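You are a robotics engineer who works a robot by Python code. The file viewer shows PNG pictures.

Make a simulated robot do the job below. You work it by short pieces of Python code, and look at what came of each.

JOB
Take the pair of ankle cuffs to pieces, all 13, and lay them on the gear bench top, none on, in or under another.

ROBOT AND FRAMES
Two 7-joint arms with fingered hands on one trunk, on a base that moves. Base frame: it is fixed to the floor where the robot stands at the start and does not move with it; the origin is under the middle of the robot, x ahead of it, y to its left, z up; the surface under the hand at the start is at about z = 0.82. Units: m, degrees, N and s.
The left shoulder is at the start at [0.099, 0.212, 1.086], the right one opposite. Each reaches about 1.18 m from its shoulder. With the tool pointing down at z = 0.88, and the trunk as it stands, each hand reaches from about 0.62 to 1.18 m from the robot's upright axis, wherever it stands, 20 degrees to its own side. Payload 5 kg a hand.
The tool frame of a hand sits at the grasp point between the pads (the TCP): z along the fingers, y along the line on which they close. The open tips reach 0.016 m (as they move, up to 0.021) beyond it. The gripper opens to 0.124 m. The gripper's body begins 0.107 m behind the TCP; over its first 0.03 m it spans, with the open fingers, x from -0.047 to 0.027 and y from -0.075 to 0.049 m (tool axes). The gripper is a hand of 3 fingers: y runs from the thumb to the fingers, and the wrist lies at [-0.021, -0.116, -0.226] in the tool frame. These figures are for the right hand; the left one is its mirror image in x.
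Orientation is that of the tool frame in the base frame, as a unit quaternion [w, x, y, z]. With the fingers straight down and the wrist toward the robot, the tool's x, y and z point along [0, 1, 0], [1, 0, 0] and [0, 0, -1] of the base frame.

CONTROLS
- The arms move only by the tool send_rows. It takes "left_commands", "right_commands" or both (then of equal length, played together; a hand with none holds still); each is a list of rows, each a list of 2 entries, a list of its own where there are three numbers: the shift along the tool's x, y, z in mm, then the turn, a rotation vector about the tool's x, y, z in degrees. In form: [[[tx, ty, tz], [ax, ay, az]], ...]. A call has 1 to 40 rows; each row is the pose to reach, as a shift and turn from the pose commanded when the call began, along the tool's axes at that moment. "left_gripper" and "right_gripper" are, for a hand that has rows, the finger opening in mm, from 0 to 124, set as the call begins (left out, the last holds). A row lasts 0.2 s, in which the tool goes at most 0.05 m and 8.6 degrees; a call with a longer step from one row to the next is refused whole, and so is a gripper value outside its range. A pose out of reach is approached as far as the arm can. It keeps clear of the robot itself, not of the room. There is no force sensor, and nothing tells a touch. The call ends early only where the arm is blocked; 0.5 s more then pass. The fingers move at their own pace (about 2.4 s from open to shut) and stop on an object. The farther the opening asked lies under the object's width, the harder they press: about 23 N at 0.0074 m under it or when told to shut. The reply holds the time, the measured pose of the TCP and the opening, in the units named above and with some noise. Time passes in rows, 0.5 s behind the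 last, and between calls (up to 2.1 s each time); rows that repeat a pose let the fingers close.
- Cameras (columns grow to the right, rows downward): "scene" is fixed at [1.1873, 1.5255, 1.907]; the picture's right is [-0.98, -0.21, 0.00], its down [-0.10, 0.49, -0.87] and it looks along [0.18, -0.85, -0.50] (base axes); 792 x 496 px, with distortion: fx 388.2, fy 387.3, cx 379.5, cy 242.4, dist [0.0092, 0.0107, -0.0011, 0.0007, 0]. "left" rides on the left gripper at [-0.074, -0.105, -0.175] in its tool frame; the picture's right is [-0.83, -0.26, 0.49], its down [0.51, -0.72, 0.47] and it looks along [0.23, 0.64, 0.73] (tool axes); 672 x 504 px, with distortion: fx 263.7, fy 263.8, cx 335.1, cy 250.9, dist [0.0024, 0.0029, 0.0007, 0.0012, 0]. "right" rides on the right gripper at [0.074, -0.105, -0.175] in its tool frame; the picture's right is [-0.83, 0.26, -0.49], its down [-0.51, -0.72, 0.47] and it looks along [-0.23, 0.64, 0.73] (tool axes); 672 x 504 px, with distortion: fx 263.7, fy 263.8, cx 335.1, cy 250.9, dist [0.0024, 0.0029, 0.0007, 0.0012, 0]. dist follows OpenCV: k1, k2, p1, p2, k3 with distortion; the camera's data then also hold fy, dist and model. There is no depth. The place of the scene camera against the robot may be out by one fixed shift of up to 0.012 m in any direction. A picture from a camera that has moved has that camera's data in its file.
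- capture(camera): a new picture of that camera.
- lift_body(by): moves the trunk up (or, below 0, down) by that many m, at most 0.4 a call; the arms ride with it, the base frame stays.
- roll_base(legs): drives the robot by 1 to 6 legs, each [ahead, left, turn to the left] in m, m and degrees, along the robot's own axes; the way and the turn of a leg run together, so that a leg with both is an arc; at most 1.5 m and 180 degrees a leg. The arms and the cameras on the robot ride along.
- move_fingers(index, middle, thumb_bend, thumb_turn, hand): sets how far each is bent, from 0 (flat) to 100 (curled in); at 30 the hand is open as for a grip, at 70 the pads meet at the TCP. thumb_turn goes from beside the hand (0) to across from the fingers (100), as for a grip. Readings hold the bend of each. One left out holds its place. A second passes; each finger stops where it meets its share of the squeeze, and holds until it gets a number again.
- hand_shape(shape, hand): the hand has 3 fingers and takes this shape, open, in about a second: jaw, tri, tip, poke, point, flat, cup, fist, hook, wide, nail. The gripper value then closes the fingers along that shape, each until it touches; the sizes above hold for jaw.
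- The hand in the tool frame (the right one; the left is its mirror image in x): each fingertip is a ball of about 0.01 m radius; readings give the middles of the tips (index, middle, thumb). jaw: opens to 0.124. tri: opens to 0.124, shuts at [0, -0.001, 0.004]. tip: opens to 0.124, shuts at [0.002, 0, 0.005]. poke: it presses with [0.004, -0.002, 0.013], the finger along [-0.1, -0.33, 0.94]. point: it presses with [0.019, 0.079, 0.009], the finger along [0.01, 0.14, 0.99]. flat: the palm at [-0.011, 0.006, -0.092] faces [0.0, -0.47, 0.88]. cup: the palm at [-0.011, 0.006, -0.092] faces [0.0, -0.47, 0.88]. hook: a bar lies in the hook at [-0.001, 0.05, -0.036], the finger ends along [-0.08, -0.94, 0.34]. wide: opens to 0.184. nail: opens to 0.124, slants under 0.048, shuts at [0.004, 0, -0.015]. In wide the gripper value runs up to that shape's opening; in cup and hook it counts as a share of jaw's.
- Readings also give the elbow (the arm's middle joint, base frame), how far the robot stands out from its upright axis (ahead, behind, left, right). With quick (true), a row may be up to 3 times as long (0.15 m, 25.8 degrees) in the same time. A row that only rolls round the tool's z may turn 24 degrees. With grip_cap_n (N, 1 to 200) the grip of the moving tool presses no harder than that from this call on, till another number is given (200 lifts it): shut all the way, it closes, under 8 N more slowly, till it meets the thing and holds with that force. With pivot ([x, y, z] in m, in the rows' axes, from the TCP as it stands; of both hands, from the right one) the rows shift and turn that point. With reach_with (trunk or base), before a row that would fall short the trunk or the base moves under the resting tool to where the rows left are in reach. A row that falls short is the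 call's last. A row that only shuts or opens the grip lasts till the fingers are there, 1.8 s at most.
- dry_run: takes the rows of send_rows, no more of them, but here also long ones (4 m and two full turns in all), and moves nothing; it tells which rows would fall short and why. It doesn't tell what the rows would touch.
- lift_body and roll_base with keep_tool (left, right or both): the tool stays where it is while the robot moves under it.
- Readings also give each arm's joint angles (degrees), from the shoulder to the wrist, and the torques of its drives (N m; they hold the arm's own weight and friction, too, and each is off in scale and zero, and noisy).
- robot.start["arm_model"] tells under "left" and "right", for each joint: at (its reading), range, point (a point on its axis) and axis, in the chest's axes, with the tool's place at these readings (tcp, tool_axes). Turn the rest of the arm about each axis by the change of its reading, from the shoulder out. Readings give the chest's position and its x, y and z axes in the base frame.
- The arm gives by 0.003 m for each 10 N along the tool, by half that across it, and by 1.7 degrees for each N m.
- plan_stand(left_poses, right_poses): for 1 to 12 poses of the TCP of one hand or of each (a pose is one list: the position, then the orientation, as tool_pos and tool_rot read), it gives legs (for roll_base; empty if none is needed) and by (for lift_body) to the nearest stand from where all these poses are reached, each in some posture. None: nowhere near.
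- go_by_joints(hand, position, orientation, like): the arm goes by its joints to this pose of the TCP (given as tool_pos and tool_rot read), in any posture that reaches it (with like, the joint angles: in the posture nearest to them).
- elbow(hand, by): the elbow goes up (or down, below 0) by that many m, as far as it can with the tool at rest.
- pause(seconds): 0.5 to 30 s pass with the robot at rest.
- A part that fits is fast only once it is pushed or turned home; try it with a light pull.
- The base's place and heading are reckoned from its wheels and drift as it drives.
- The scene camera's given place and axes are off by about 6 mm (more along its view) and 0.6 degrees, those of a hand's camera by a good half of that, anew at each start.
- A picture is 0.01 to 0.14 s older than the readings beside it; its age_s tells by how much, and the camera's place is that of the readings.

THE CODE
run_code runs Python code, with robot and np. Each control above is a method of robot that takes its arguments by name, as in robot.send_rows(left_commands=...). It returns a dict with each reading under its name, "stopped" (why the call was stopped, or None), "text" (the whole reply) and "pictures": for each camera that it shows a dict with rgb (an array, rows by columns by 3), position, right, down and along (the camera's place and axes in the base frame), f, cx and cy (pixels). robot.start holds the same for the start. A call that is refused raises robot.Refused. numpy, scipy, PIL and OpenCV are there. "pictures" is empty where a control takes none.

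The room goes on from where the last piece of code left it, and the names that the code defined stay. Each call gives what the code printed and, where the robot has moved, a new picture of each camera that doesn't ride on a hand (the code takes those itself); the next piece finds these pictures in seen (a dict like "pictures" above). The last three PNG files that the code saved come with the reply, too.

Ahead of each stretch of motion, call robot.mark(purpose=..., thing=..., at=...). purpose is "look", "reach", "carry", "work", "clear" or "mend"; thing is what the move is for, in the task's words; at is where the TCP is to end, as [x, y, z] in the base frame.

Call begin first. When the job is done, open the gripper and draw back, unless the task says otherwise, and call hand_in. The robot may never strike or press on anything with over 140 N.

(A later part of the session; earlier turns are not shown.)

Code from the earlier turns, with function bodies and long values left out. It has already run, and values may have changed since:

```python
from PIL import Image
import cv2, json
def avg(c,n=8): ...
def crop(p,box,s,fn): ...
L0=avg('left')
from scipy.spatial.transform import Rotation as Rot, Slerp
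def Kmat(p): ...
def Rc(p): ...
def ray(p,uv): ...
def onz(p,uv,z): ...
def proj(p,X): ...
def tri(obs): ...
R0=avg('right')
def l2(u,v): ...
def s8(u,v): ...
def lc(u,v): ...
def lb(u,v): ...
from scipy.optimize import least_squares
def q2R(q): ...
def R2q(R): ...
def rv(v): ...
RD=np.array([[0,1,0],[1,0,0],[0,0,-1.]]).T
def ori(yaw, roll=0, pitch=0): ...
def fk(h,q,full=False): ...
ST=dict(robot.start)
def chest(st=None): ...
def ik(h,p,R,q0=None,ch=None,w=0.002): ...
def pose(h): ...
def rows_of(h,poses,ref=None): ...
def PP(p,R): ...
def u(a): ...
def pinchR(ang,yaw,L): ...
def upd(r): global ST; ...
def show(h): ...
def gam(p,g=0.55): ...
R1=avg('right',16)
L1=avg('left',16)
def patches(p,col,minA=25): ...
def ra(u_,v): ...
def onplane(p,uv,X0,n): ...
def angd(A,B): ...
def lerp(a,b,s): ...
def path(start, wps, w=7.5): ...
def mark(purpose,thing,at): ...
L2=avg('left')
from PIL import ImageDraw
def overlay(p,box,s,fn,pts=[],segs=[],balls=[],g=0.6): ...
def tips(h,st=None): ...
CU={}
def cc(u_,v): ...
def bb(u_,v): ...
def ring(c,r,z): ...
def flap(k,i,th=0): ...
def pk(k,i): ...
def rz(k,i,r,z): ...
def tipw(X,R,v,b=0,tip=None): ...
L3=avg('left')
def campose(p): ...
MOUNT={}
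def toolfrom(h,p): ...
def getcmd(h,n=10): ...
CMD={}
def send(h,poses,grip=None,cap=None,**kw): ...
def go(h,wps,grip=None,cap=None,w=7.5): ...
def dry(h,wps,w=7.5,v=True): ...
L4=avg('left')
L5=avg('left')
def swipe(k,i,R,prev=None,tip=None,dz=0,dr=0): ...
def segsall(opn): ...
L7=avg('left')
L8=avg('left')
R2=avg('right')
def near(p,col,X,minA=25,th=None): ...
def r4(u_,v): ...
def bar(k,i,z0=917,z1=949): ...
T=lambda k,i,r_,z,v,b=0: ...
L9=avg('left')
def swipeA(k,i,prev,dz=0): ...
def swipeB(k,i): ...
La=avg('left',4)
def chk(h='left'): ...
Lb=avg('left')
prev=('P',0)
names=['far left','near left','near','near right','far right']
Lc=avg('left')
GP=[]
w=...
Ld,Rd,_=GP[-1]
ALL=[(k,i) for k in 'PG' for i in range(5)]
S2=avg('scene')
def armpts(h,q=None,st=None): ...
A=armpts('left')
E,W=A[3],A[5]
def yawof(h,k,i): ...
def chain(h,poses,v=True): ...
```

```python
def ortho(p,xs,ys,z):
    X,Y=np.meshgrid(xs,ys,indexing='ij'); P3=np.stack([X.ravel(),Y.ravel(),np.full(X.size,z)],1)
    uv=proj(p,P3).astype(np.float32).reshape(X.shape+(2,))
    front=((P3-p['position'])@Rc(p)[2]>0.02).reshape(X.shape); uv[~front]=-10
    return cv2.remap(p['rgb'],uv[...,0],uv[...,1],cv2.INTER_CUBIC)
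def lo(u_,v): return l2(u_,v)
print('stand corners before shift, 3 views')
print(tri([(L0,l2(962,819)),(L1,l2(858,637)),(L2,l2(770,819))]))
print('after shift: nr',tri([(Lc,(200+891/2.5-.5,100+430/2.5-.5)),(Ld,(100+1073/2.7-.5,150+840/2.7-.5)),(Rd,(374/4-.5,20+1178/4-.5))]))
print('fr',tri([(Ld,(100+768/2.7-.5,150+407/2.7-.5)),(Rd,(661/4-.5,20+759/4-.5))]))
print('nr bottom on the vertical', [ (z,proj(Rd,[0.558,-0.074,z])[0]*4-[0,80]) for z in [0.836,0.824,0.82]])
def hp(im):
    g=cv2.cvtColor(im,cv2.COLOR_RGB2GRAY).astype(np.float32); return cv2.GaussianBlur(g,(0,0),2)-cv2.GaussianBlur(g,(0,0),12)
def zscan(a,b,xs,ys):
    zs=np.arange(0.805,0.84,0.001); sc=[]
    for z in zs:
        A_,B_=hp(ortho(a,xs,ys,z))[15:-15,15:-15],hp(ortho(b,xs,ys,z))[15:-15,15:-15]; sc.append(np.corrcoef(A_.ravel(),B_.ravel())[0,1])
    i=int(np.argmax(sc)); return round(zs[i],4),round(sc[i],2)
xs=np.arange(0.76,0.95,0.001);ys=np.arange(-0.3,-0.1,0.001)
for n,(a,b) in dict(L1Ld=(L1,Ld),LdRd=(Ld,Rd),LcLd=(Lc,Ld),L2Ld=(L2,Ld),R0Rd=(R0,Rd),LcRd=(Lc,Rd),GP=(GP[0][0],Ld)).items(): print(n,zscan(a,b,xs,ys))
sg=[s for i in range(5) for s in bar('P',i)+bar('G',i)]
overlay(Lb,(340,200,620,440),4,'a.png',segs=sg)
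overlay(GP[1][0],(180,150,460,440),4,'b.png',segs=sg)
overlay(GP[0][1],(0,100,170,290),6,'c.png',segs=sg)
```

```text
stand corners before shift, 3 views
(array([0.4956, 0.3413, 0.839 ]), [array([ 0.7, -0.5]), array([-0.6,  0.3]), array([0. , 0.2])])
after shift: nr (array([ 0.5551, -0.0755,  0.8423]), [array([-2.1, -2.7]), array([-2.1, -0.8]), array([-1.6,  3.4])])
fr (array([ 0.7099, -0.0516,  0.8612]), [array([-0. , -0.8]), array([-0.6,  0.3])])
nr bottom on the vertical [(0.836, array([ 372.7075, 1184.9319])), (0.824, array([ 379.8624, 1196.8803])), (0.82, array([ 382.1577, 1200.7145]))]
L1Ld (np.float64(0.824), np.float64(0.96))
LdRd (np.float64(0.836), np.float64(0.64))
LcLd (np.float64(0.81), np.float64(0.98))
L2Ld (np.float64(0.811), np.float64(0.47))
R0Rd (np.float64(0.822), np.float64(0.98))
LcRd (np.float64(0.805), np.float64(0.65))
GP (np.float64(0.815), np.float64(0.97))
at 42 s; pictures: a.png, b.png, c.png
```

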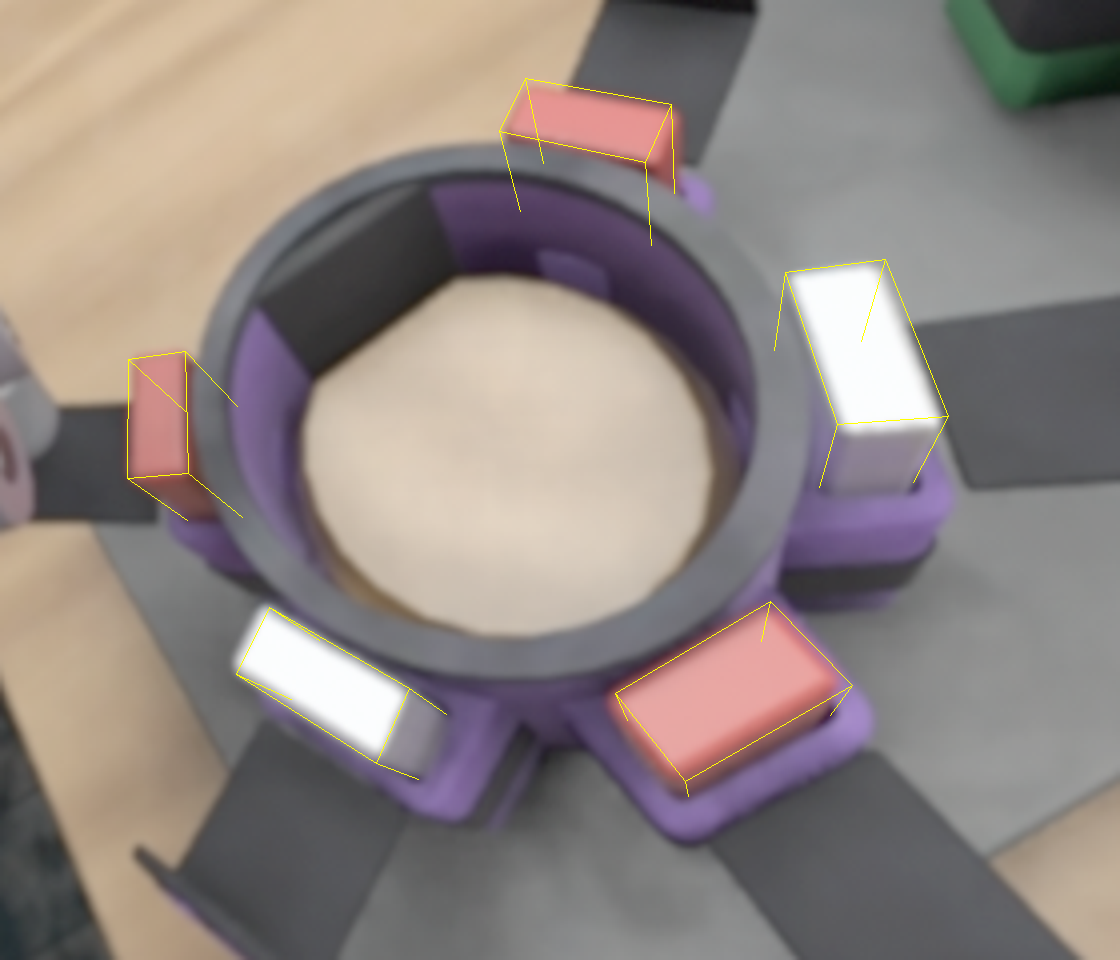

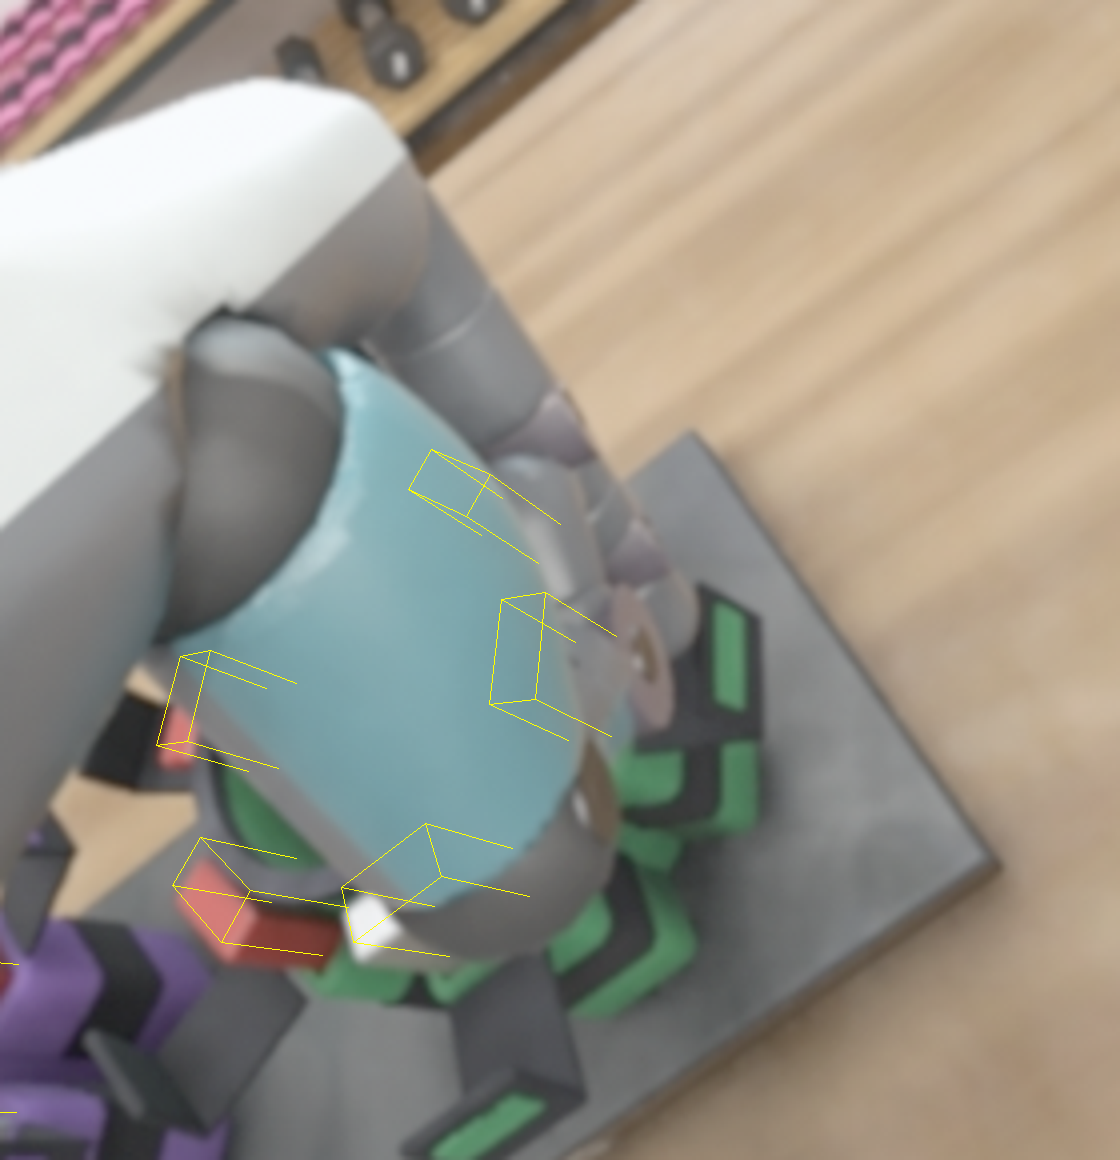

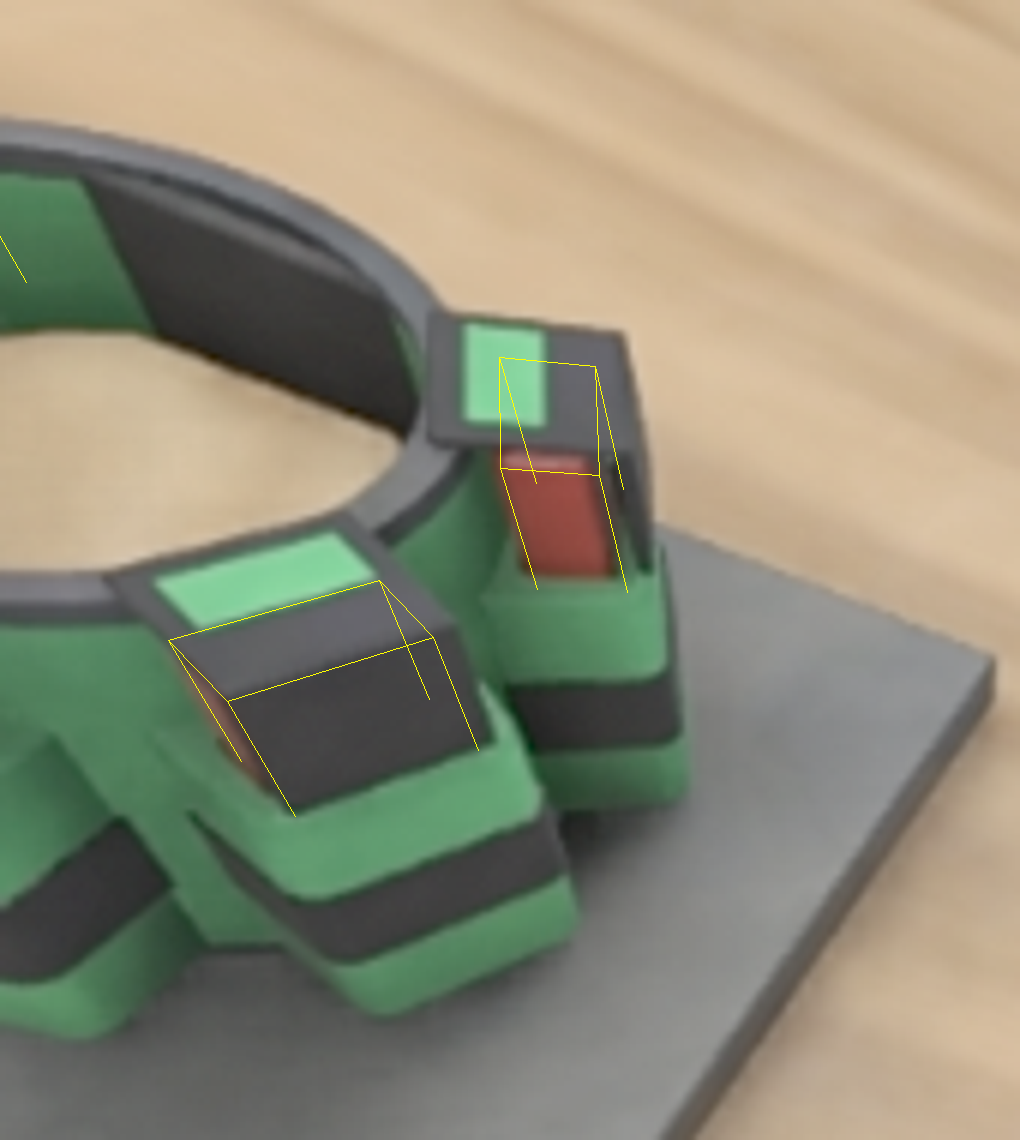

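```python
LP=[L1,L2,L3,L4,L5,L7,L9,La,Lb,Lc,GP[0][0],GP[1][0],Ld]
Rk=ori(yawof('left','G',2)); print(yawof('left','G',2))
w1=[(np.array([0.668,-0.022,0.995]),ori(-8),0.02)]
w2=[(rz('G',2,55,985),Rk,0.03)]
dry('left',w1+w2+[(rz('G',2,55,945),Rk,0.02)])
mark('reach','near bar of the green cuff',rz('G',2,55,945))
r=go('left',w1)
r=upd(robot.hand_shape(shape='tip',hand='left')); print(ST['left_fingertips'],ST['left_opening'])
r=go('left',w2,grip=44); print(ST['left_fingertips'],ST['left_elbow'])
Le=avg('left');Re=avg('right');STe=dict(ST)
overlay(Le,(200,150,560,480),3,'a.png',segs=sg,balls=[(t,0.01) for t in tips('left')])
overlay(Re,(0,20,240,320),4,'c.png',segs=sg,balls=[(t,0.01) for t in tips('left')])
```

```text
-80.43909191444322
15 ok
left t 43.2 rows 2 err mm [ 1.6 -0.9 -0.6] deg 0.5 open 0.0 q [121.1, 26.6, -67.0, 99.5, 55.7, -92.6, 56.9]
[[0.0006, 0.0652, 0.0055], [0.0131, -0.0038, -0.0567], [-0.0007, -0.0687, 0.003]] 0.1126
left t 46.9 rows 11 err mm [-1.2  1.5 -0.5] deg 0.1 open 0.0427 q [113.2, 36.9, -56.9, 102.5, 95.8, -81.2, -17.0]
[[-0.0015, 0.0314, 0.0054], [0.0131, -0.0038, -0.0567], [-0.0005, -0.0337, 0.0037]] [0.3512, 0.4731, 1.0135]
at 47 s; pictures: scene, a.png, c.png
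```

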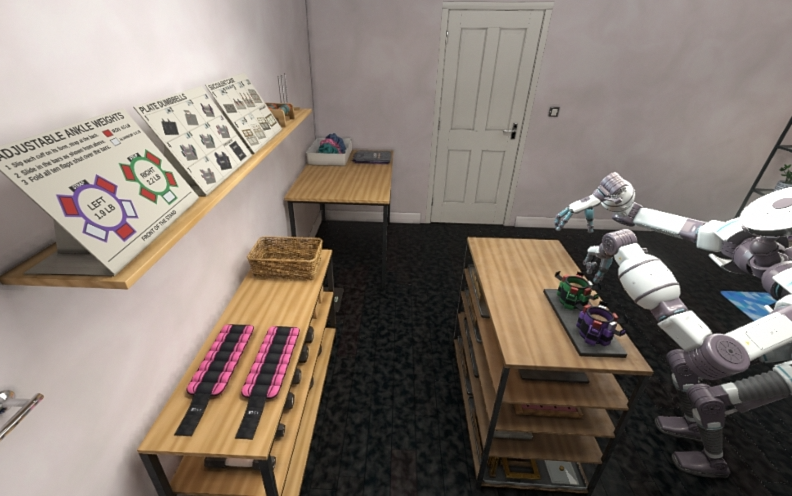

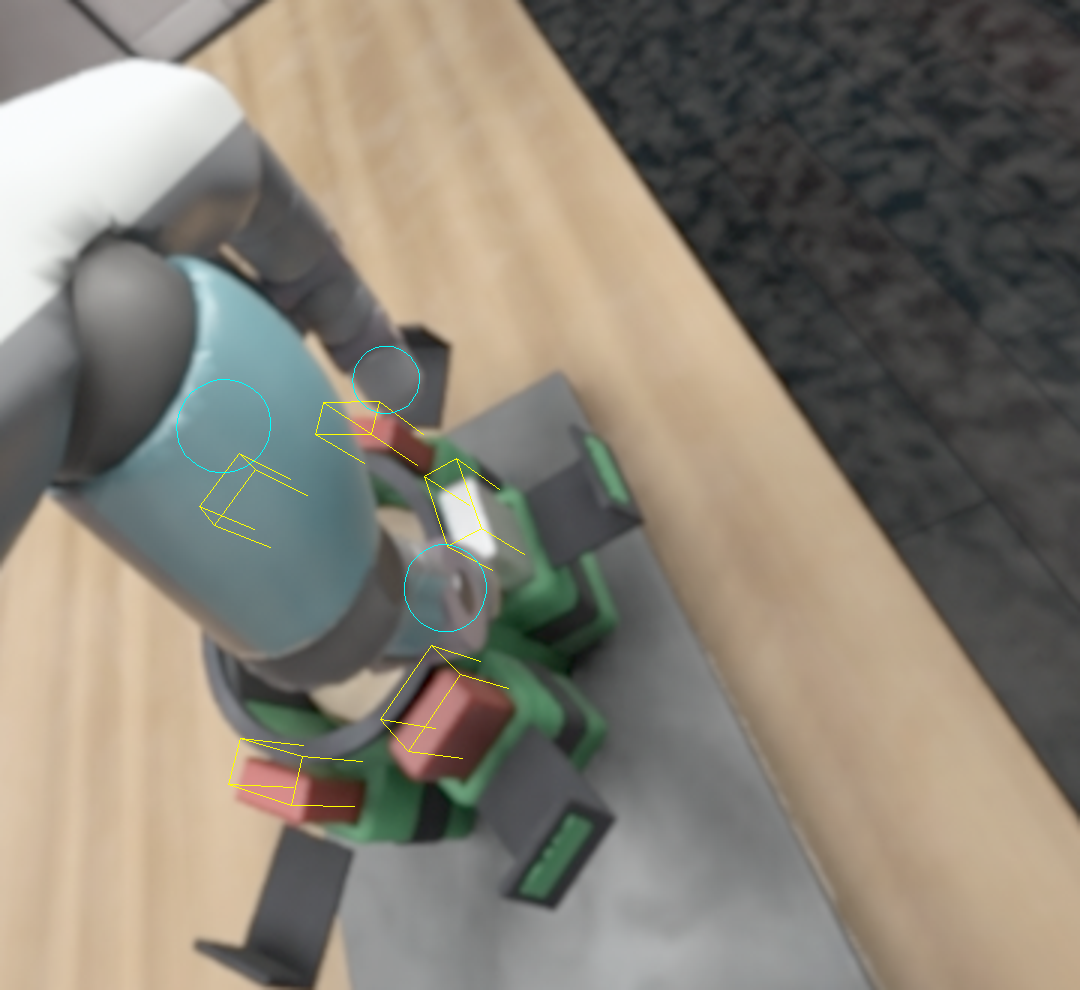

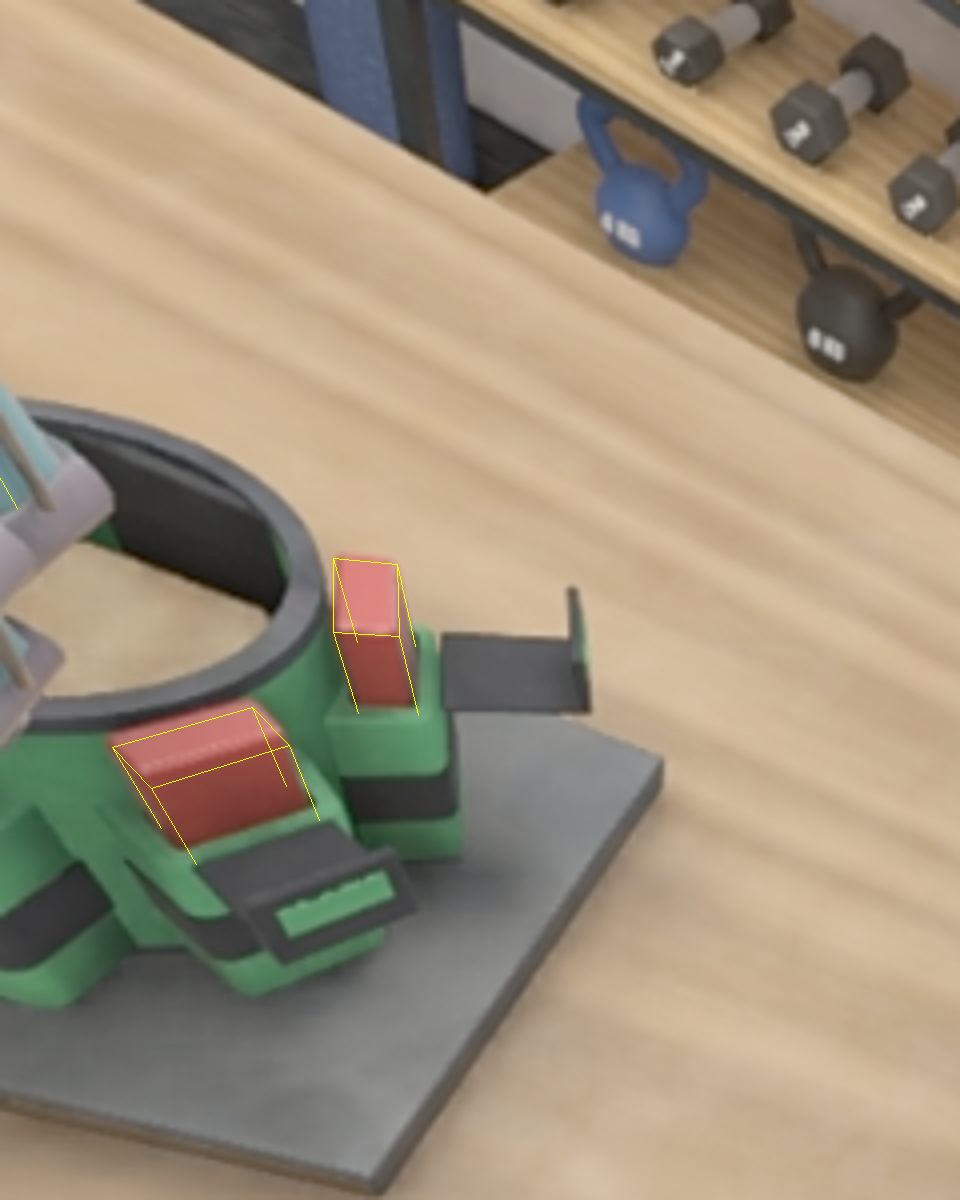

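```python
for h,sx in [('left',-1),('right',1)]:
    MOUNT[h]=(np.array([0.074*sx,-0.105,-0.175]),MOUNT[h][1])
a,Rr=toolfrom('left',Le); print('cam',a,np.degrees(Rot.from_matrix(Rr@CMD['left'][1].T).as_rotvec()))
print('read',pose('left')[0],np.degrees(Rot.from_matrix(pose('left')[1]@CMD['left'][1].T).as_rotvec()))
print('cmd',CMD['left'][0]); print('fk',armpts('left')[-1])
for p in [R1,R2,GP[0][1],GP[1][1],Rd,Re]:
    a,Rr=toolfrom('right',p); print('R',a,np.degrees(Rot.from_matrix(Rr@RD.T).as_rotvec()))
# mirror comparison of the hands in the start pictures
A_=gam(L0)['rgb'];B_=gam(R0)['rgb'][:,::-1]
im=Image.new('RGB',(1400,1250))
for j,I in enumerate([A_,B_]):
    c_=Image.fromarray(np.ascontiguousarray(I)).crop((280,190,420,440)).resize((700,1250),Image.BICUBIC); d=ImageDraw.Draw(c_)
    for x in range(0,700,50): d.line([(x,0),(x,1250)],fill=(255,255,0))
    for y in range(0,1250,50): d.line([(0,y),(700,y)],fill=(255,255,0))
    im.paste(c_,(700*j,0))
im.save('a.png')
overlay(R0,(252,190,392,440),5,'b.png',balls=[(t,0.01) for t in tips('right',robot.start)])
overlay(Le,(260,240,430,440),6,'c.png')
```

```text
cam [0.5685 0.0235 0.9848] [-0.0289 -0.1065 -0.1685]
read [0.5678 0.0234 0.9845] [-0.1142 -0.0096  0.0806]
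cmd [0.569  0.0219 0.985 ]
fk [0.5671 0.0234 0.9851]
R [ 0.594  -0.2719  1.0514] [-0.0447  0.0083 -0.1488]
R [ 0.5942 -0.2696  1.0526] [-0.0936 -0.1325 -0.3021]
R [ 0.5943 -0.2693  1.0526] [-0.0949 -0.1242 -0.2728]
R [ 0.5945 -0.2693  1.0525] [-0.1015 -0.1194 -0.2683]
R [ 0.5944 -0.2692  1.0526] [-0.1045 -0.131  -0.2671]
R [ 0.5944 -0.2692  1.0524] [-0.0942 -0.119  -0.2749]
at 47 s; pictures: a.png, b.png, c.png
```

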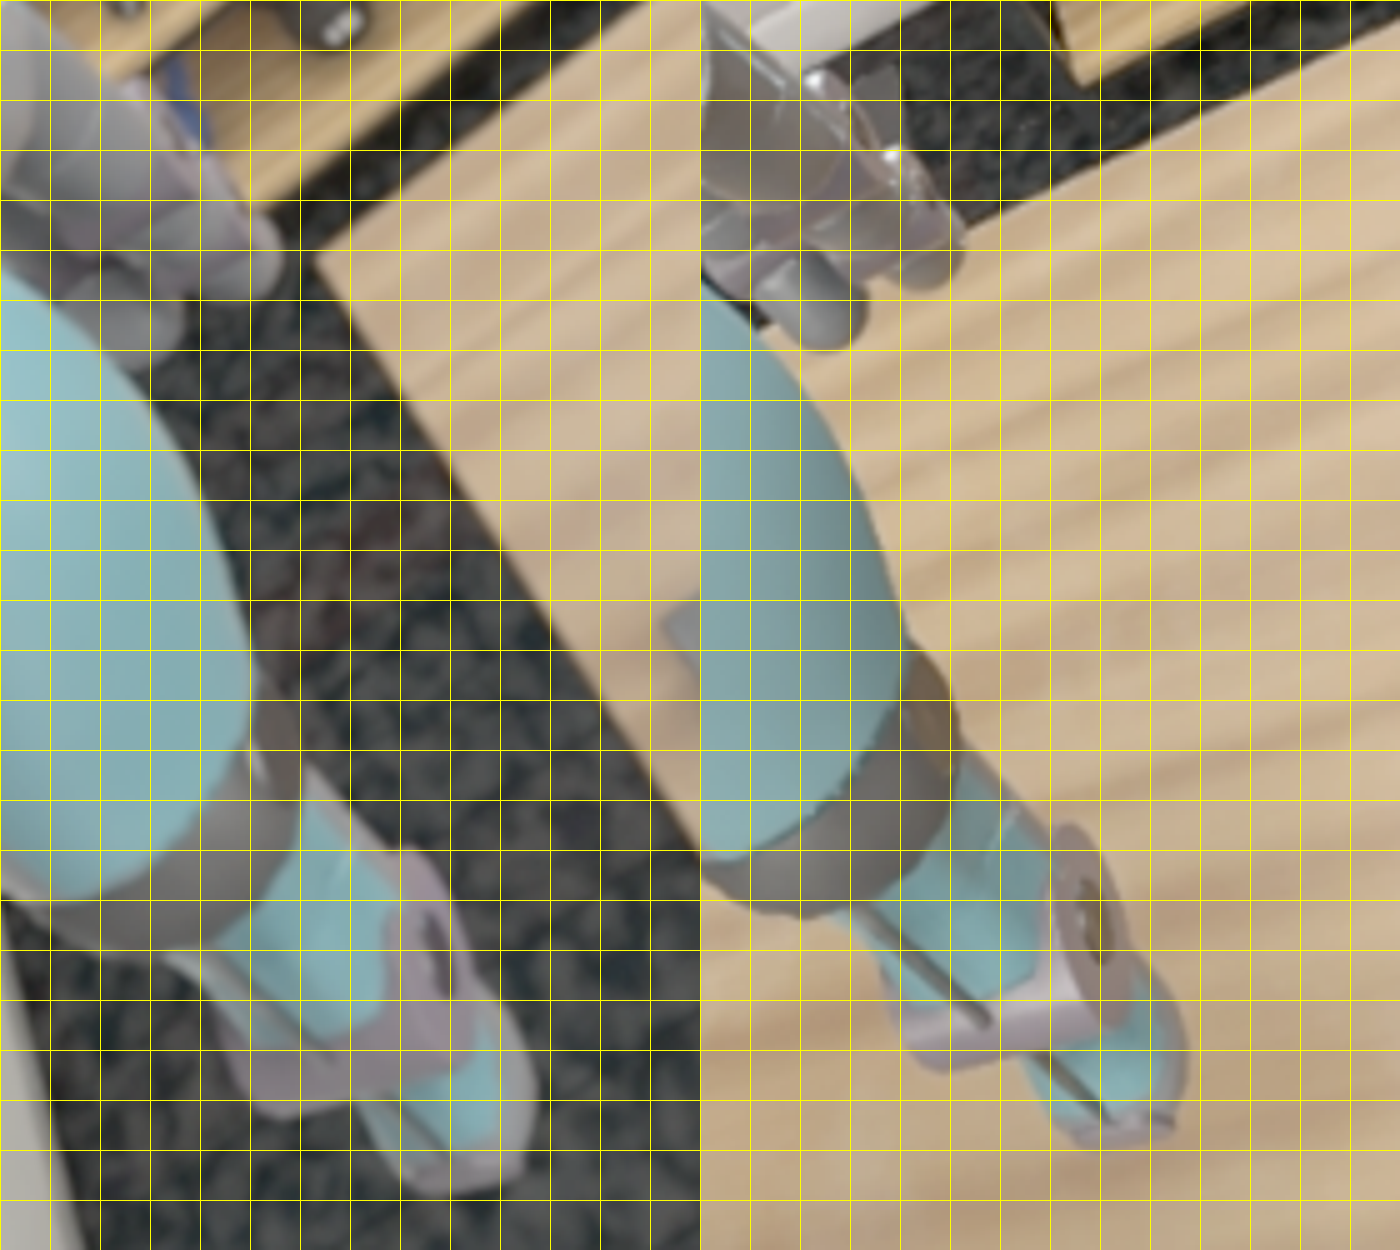

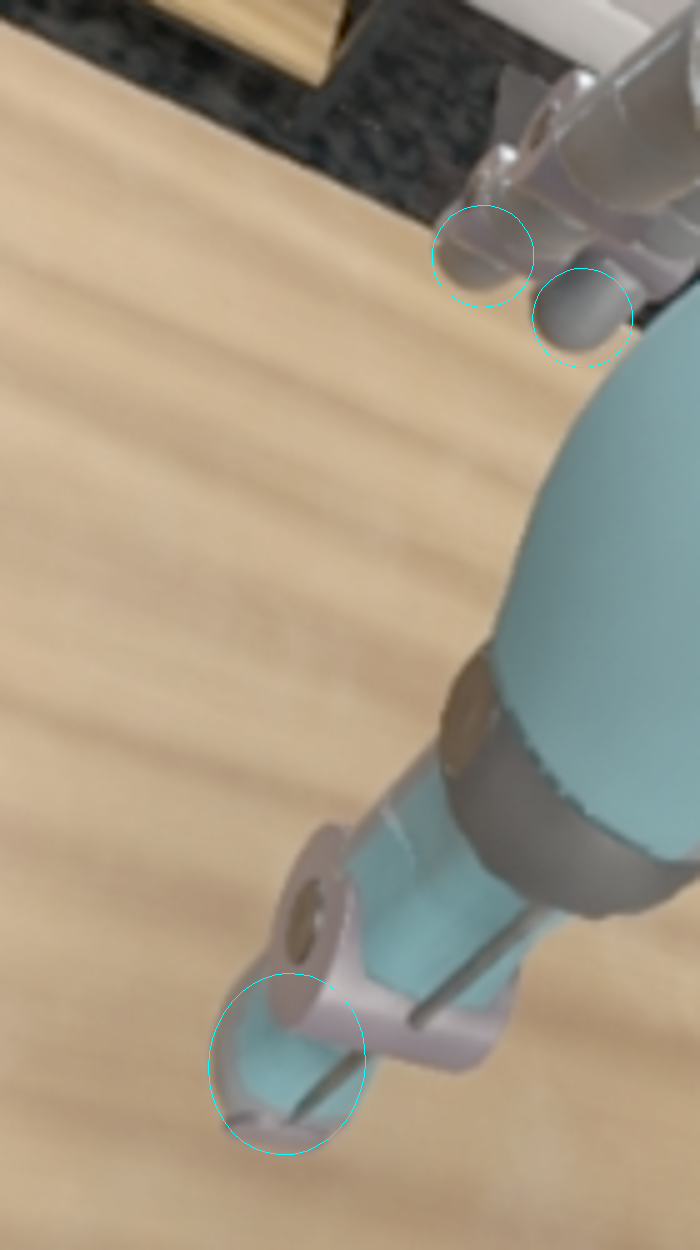

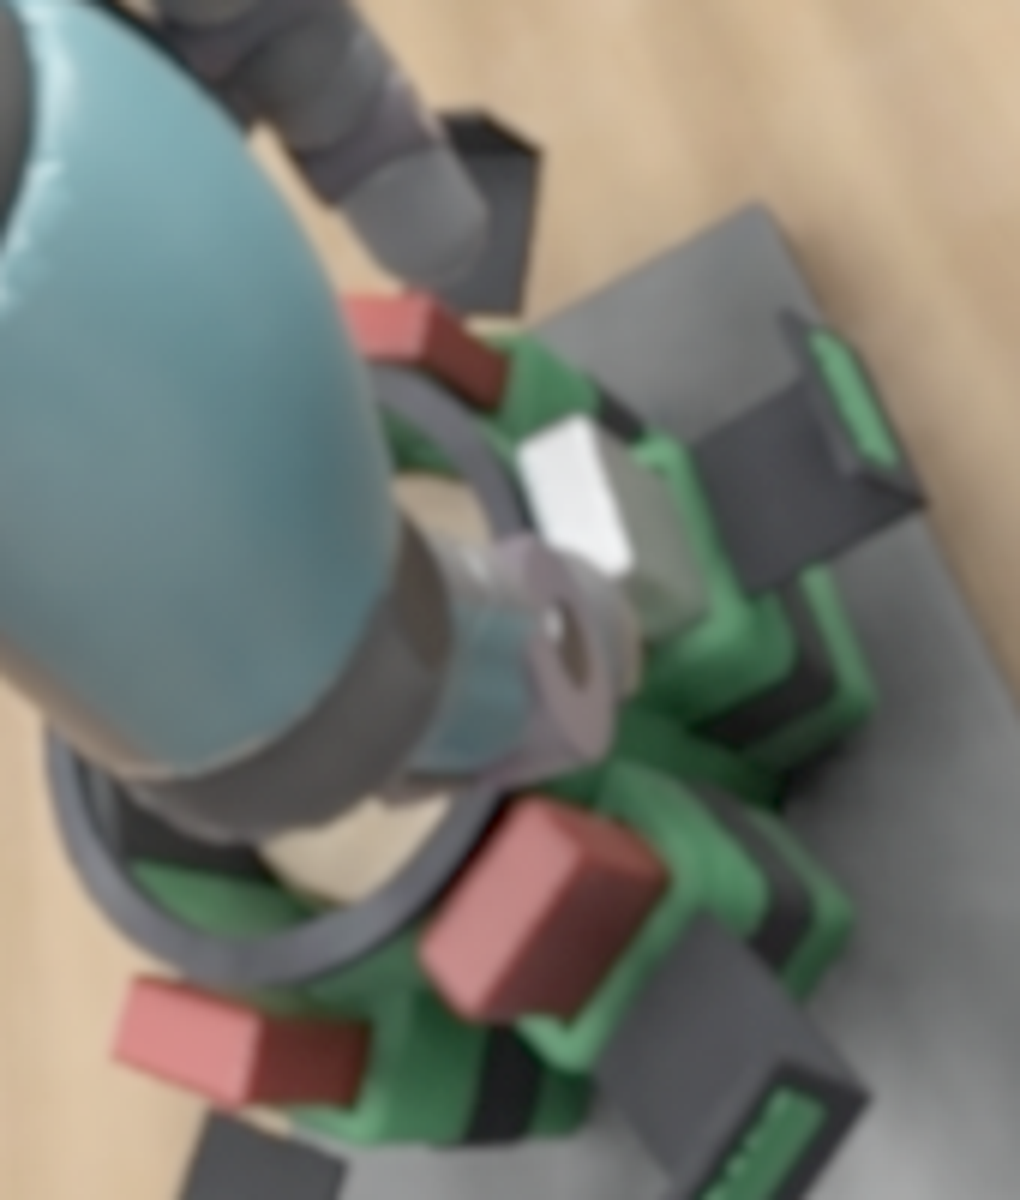

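```python
overlay(Ld,(200,280,510,504),4,'a.png')
overlay(Re,(0,140,180,330),6,'b.png')
overlay(Lc,(310,150,570,350),5,'c.png')
```

```text
at 47 s; pictures: a.png, b.png, c.png
```

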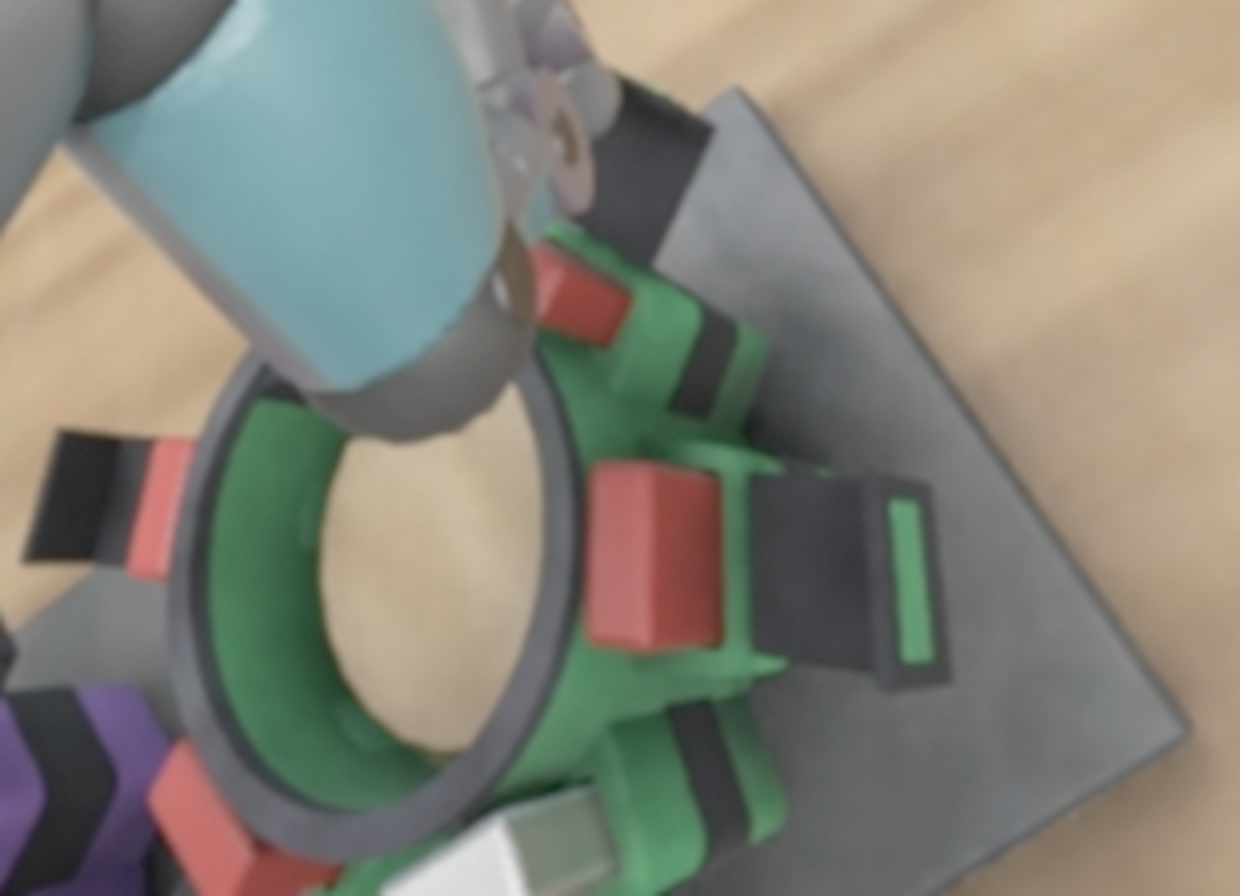

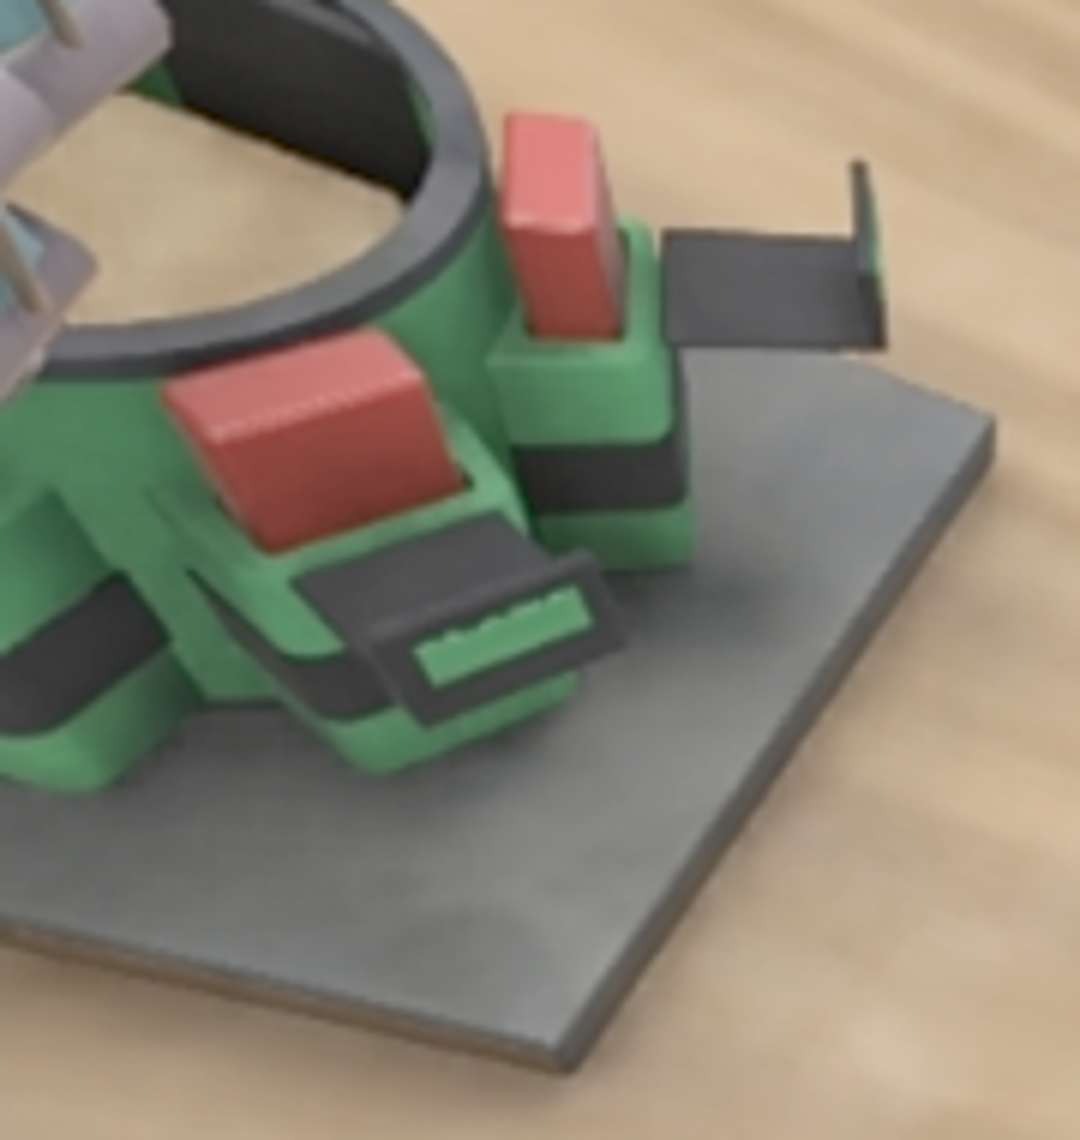

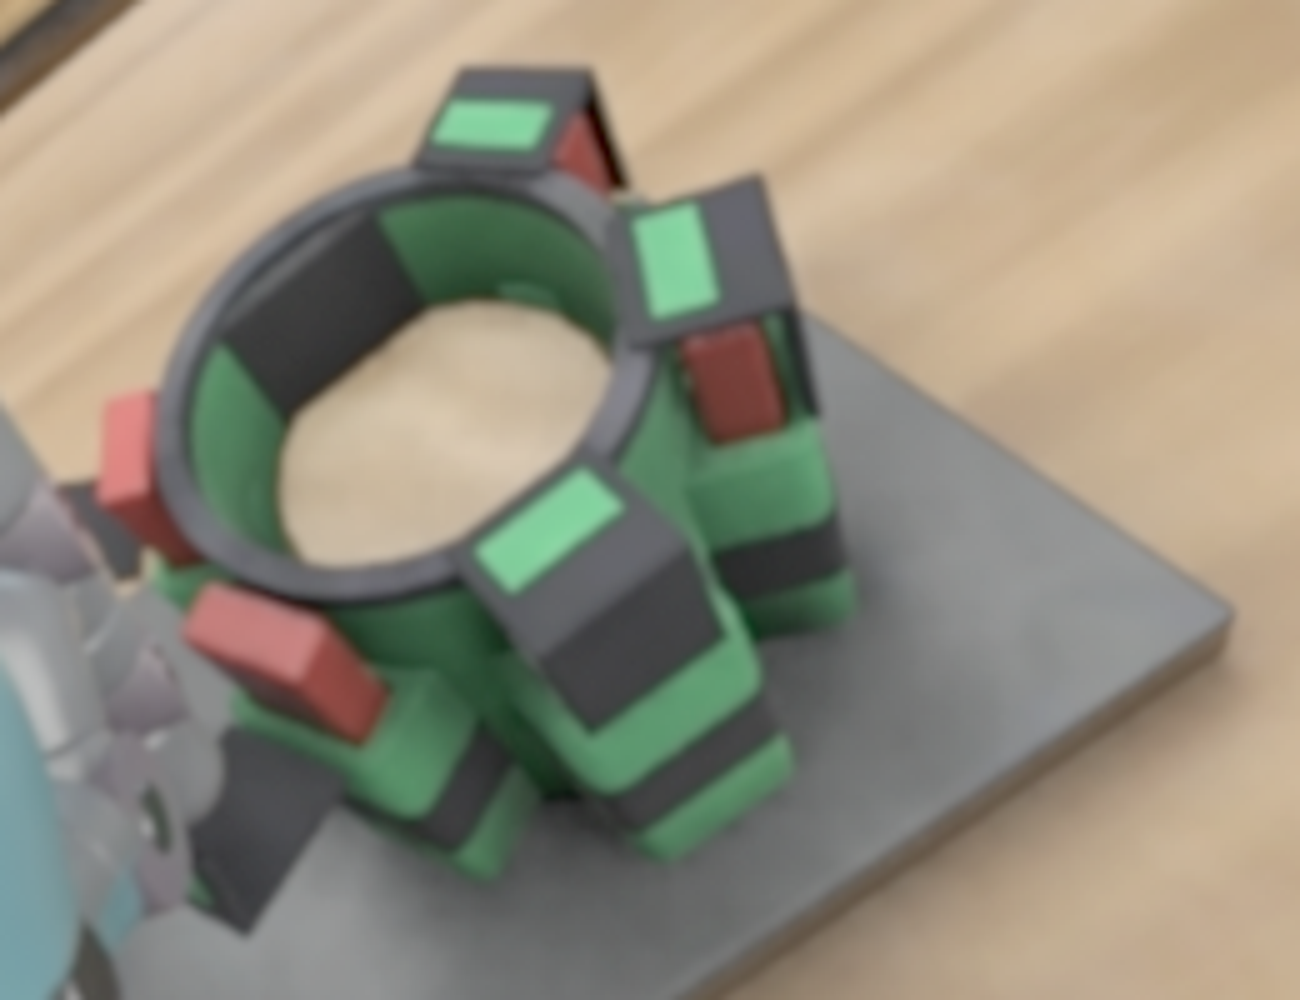

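```python
def cv_(o,s): return lambda u_,v:(o[0]+u_/s-.5,o[1]+v/s-.5)
fd,fr_,fc,fe=cv_((200,280),4),cv_((0,140),6),cv_((310,150),5),cv_((260,240),6)
OB=[]
def add(name,h,p,uv,s=0.7): OB.append((name,h,p,np.array(uv,float),s))
for n,uv,s in [('bG3',(619,555),.7),('bG1',(203,822),1.5),('oG3',(911,581),.5),('nr',(1184,731),.8),('fr',(736,89),.8),('cG4',(715,128),.7)]: add(n,'left',Ld,fd(*uv),s)
for n,uv in [('bG3',(294,386)),('bG4',(550,170)),('oG3',(503,637)),('nr',(562,1052)),('fr',(993,420)),('cG4',(886,348))]: add(n,'right',Re,fr_(*uv))
for n,uv in [('bG1',(256,629)),('bG0',(128,447)),('nr',(1232,612)),('pG4',(491,124)),('pG3',(676,259)),('pG2',(549,529))]: add(n,'left',Lc,fc(*uv))
for n,uv in [('bG2',(575,509)),('bG1',(501,894)),('bG0',(188,1037)),('nr',(757,201))]: add(n,'left',Le,fe(*uv))
add('nl','left',La,cv_((200,160),3.5)(497,890),1);add('nl','left',Lb,cv_((200,100),2.5)(639,982),1);add('nl','left',Lc,cv_((200,100),2.5)(109,975),1)
for p in [L8,L9,La,Lb]:
    for i in range(5):
        uv=near(p,'G',rz('G',i,51,952))
        if uv is not None: add('pG%d'%i,'left',p,uv,.5)
add('pG4','right',R2,(83.44,161.82),.5);add('pG3','right',R2,(43.18,195.91),.5)
def corr(p,m,d=None):
    q=dict(p); R=Rc(p).T; v=m if d is None else m+d
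    q['position']=np.array(p['position'])+R@(v[:3]/1000); R2_=R@rv(v[3:]); q['right'],q['down'],q['along']=R2_.T; return q
def toolcam(h):
    p=dict(L0 if h=='left' else R0); p['position']=MOUNT[h][0]; p['right'],p['down'],p['along']=MOUNT[h][1].T; return p
TC={h:toolcam(h) for h in MOUNT}
fL=cv_((280,190),5); fR=lambda u_,v:(671-fL(u_,v)[0],fL(u_,v)[1])
HF=[((437,955),(395,922),0.165,None),((522,1172),(475,1127),0.19,None),((408,848),(368,824),0.165,None),((285,1115),(245,1071),0.17,None),((258,668),(207,640),0.13,None),
 ((240,260),(222,248),None,(np.array([-0.0086,0.0707,0.0033]),np.array([0.0086,0.0708,0.004]))),((141,324),(125,309),None,(np.array([0.0162,0.0708,0.0054]),np.array([-0.0162,0.0719,0.0049])))]
pics=[];[pics.append(o[2]) for o in OB if not any(o[2] is q for q in pics)]
pidx=lambda p:[i for i,q in enumerate(pics) if q is p][0]
free=['nr','fr','nl','oG3','cG4']; X0={n:tri([(o[2],o[3]) for o in OB if o[0]==n])[0] for n in free}
HX0=[TC['left']['position']+ray(TC['left'],fL(*a))*d for a,b,d,t in HF[:5]]
def unpack(x):
    M={'left':x[:6],'right':x[6:12]}; g=x[12:19]; F=x[19:34].reshape(5,3); H=x[34:49].reshape(5,3); to=x[49:52]; D=x[52:].reshape(-1,6); return M,g,F,H,to,D
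def pt(n,g,F):
    if n in free: return X0[n]+F[free.index(n)]/1000
    i=int(n[2]); c0=np.r_[CU['G'][:2]+g[:2]/1000,0]; e=u(CU['G'][3]+g[2]+(i-2)*60)
    return c0+e*(54+g[3])/1000+[0,0,(949+g[4])/1000] if n[0]=='b' else c0+e*(51+g[5])/1000+[0,0,(952+g[6])/1000]
def res(x):
    M,g,F,H,to,D=unpack(x); out=[]
    cams=[corr(p,M['right' if any(p is q for q in [Re,R2]) else 'left'],D[i]) for i,p in enumerate(pics)]
    for n,h,p,uv,s in OB: out+=list((proj(cams[pidx(p)],pt(n,g,F))[0]-uv)/(s*(1.3 if n[0]=='b' else 1)))
    cl,cr=corr(TC['left'],M['left']),corr(TC['right'],M['right'])
    for j,(a,b,d,t) in enumerate(HF):
        if t is None: XL=HX0[j]+H[j]/1000;XR=XL*[-1,1,1]; s=1.2
        else: XL=t[0]+to/1000;XR=t[1]+to*[-1,1,1]/1000; s=0.8
        out+=list((proj(cl,XL)[0]-fL(*a))/s)+list((proj(cr,XR)[0]-fR(*b))/s)
    out+=list(H.ravel()/10)+list(to/[0.7,1.5,1.5])
    for h in M: out+=list(M[h][:3]/2.5)+list(M[h][3:]/0.3)
    out+=list((D/[.6,.6,.6,.08,.08,.08]).ravel())
    z=[pt(n,g,F)[2] for n in ['nr','fr','nl']]; out+=[(z[0]-z[1])*2000,(z[0]-z[2])*2000]
    return np.array(out)
s=least_squares(res,np.zeros(52+6*len(pics))); M,g,F,H,to,D=unpack(s.x)
cov=np.linalg.inv(s.jac.T@s.jac); sd=np.sqrt(np.diag(cov))
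print('chi2',2*s.cost,len(s.fun)-len(s.x)); print(M,sd[:12]); print('g',g,sd[12:19]); print({n:pt(n,g,F) for n in free}); print(to); print(np.round(D,2))
print([(o[0],np.round(s.fun[2*i:2*i+2],1)) for i,o in enumerate(OB) if np.abs(s.fun[2*i:2*i+2]).max()>1.5])
```

```text
chi2 49.177191191068125 94
{'left': array([-3.716 ,  0.0968,  1.3647,  0.3666,  0.0156, -0.0676]), 'right': array([-1.2136,  1.4043, -2.05  ,  0.0026,  0.1108,  0.1169])} [0.8936 0.9925 1.2073 0.1454 0.1457 0.1229 1.0574 1.0881 1.3228 0.1988 0.1908 0.1485]
g [ 0.2589  3.1793 -0.2394 -0.7514 -1.2652 -0.4914  3.0132] [0.7325 0.5359 0.1578 0.3507 1.5972 0.1638 1.5534]
{'nr': array([ 0.5567, -0.0732,  0.8417]), 'fr': array([ 0.7211, -0.0441,  0.8417]), 'nl': array([0.4912, 0.3176, 0.8417]), 'oG3': array([ 0.5873, -0.0567,  0.9388]), 'cG4': array([ 0.6744, -0.0524,  0.9229])}
[-0.7002  0.8198  0.6502]
[[ 0.56 -0.11 -0.1  -0.01  0.03 -0.03]
 [-0.13 -0.13 -0.04  0.02 -0.02  0.01]
 [-0.56 -0.47  0.17  0.04 -0.03 -0.02]
 [ 0.24  0.05  0.08 -0.01  0.   -0.02]
 [-0.18 -0.71 -0.61  0.07  0.02 -0.02]
 [ 0.33  0.26  0.04  0.    0.02  0.03]
 [ 0.03  0.52  0.4  -0.04 -0.01  0.04]
 [-0.23  0.34 -0.07 -0.01 -0.01  0.02]
 [ 0.1   0.    0.14  0.    0.02 -0.  ]]
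[('bG3', array([ 0.5, -1.6])), ('bG1', array([0.8, 1.7])), ('bG4', array([-1.8, -0.1]))]
at 47 s; pictures: none, as the robot has not moved
```

```python
MC={k:v.copy() for k,v in M.items()}
def look(h,n=6): 
    p=avg(h,n); q=corr(p,MC[h]); q['raw']=p; return q
cL=lambda p:corr(p,MC['left']); cR=lambda p:corr(p,MC['right'])
CU['G'][:2]+=g[:2]/1000; CU['G'][3]+=g[2]; print(CU['G'])
xs=np.arange(0.76,0.95,0.001);ys=np.arange(-0.3,-0.1,0.001)
for n,(a,b) in dict(LcLd=(cL(Lc),cL(Ld)),R0Rd=(cR(R0),cR(Re)),LcRe=(cL(Lc),cR(Re)),LdRe=(cL(Ld),cR(Re)),GP=(cL(GP[0][0]),cL(Ld)),L1Ld=(cL(L1),cL(Ld))).items(): print(n,zscan(a,b,xs,ys))
xs=np.arange(0.50,0.56,0.001);ys=np.arange(-0.22,-0.1,0.001)
for n,(a,b) in dict(LeRe=(cL(Le),cR(Re)),LeLc=(cL(Le),cL(Lc)),LeG=(cL(Le),cL(GP[1][0]))).items(): print(n,zscan(a,b,xs,ys))
for z in [0.8417,0.832,0.828,0.824]:
    print(z,(proj(cR(Re),[0.7211,-0.0441,z])[0]+.5-[0,140])*6,(proj(cL(Lc),[0.5567,-0.0732,z])[0]+.5-[310,150])*5)
print('bench nl',tri([(cL(L0),l2(1016,984)),(cL(L1),l2(889,750)),(cL(L2),l2(806,1006))]))
# purple from Lb
fb=cv_((340,200),4)
tops={0:(158,417),1:(324,686),2:(730,695),3:(868,345),4:(594,122)}
X=np.array([onz(cL(Lb),fb(*tops[i]),0.949)[:2] for i in range(5)])
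s2=least_squares(lambda x:np.concatenate([X[i]-x[:2]-x[2]*u(x[3]+(i-2)*60)[:2] for i in range(5)]),[0.59,0.24,0.054,188]); print(s2.x,np.round(s2.fun*1000,1))
fa=cv_((200,160),3.5)
for i,uv in {3:(628,361),4:(548,236)}.items(): print(i,tri([(cL(Lb),fb(*tops[i])),(cL(La),fa(*uv))]))
```

```text
[  0.6235   0.0342   0.0511 189.3215  59.7691]
LcLd (np.float64(0.815), np.float64(0.98))
R0Rd (np.float64(0.823), np.float64(0.98))
LcRe (np.float64(0.821), np.float64(0.98))
LdRe (np.float64(0.811), np.float64(0.96))
GP (np.float64(0.82), np.float64(0.97))
L1Ld (np.float64(0.832), np.float64(0.91))
LeRe (np.float64(0.839), np.float64(0.91))
LeLc (np.float64(0.811), np.float64(0.24))
LeG (np.float64(0.825), np.float64(0.97))
0.8417 [992.4727 419.1068] [1227.6705  607.1707]
0.832 [991.5713 441.4991] [1222.1249  628.5419]
0.828 [991.2084 450.5058] [1219.9281  637.0133]
0.824 [990.8504 459.3838] [1217.7812  645.2952]
bench nl (array([0.4147, 0.3664, 0.8208]), [array([ 0.2, -0.4]), array([-0.3,  0.1]), array([0.2, 0.4])])
[  0.5898   0.2399   0.0544 187.0002] [-0.   0.5 -0.3 -0.2  0.4  0.3  0.4  0.  -0.4 -0.6]
3 (array([0.5683, 0.1905, 0.9483]), [array([-0.2,  1.8]), array([ 0.1, -1.2])])
4 (array([0.6228, 0.1958, 0.9462]), [array([-0.1,  1.3]), array([ 0. , -0.9])])
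at 47 s; pictures: none, as the robot has not moved
```

```python
CU['P'][:2]=[0.5896,0.2399];CU['P'][3]=187.0
PIN={'left':np.array([-0.001,-0.001,0.0045]),'right':np.array([0.001,-0.001,0.0045])}
def pin(h,X,R,v,b=0): return (np.array(X)-R@PIN[h],R,v,b)
def sgs(left=None): return [s for k in 'PG' for i in range(5) if left is None or (k,i) in left for s in bar(k,i,919,950)]+[ring(CU[k],0.047,0.950) for k in 'PG']
overlay(cL(Le),(260,240,430,440),6,'c.png',segs=sgs(),balls=[(t,0.01) for t in tips('left')])
Rk=ori(yawof('left','G',2))
r=go('left',[pin('left',rz('G',2,55,965),Rk,0.015),pin('left',rz('G',2,55,942),Rk,0.01)])
Lf=look('left'); print(tips('left'),rz('G',2,55,942),ST['left_fingertips'])
overlay(Lf,(270,240,430,400),7,'a.png',segs=sgs(),balls=[(t,0.01) for t in tips('left')])
Rf=look('right'); overlay(Rf,(0,100,140,280),6,'b.png',segs=sgs(),balls=[(t,0.01) for t in tips('left')])
```

```text
left t 48.3 rows 5 err mm [ 1.3 -0.5 -0.1] deg 0.1 open 0.0427 q [110.0, 37.3, -57.5, 102.7, 94.0, -79.5, -18.9]
[array([ 0.5751, -0.0073,  0.941 ]), array([0.5839, 0.0297, 1.0031]), array([0.5657, 0.0571, 0.9427])] [0.5692 0.0253 0.942 ] [[-0.0015, 0.0314, 0.0054], [0.0131, -0.0038, -0.0567], [-0.0005, -0.0337, 0.0037]]
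at 48 s; pictures: scene, c.png, a.png, b.png
```

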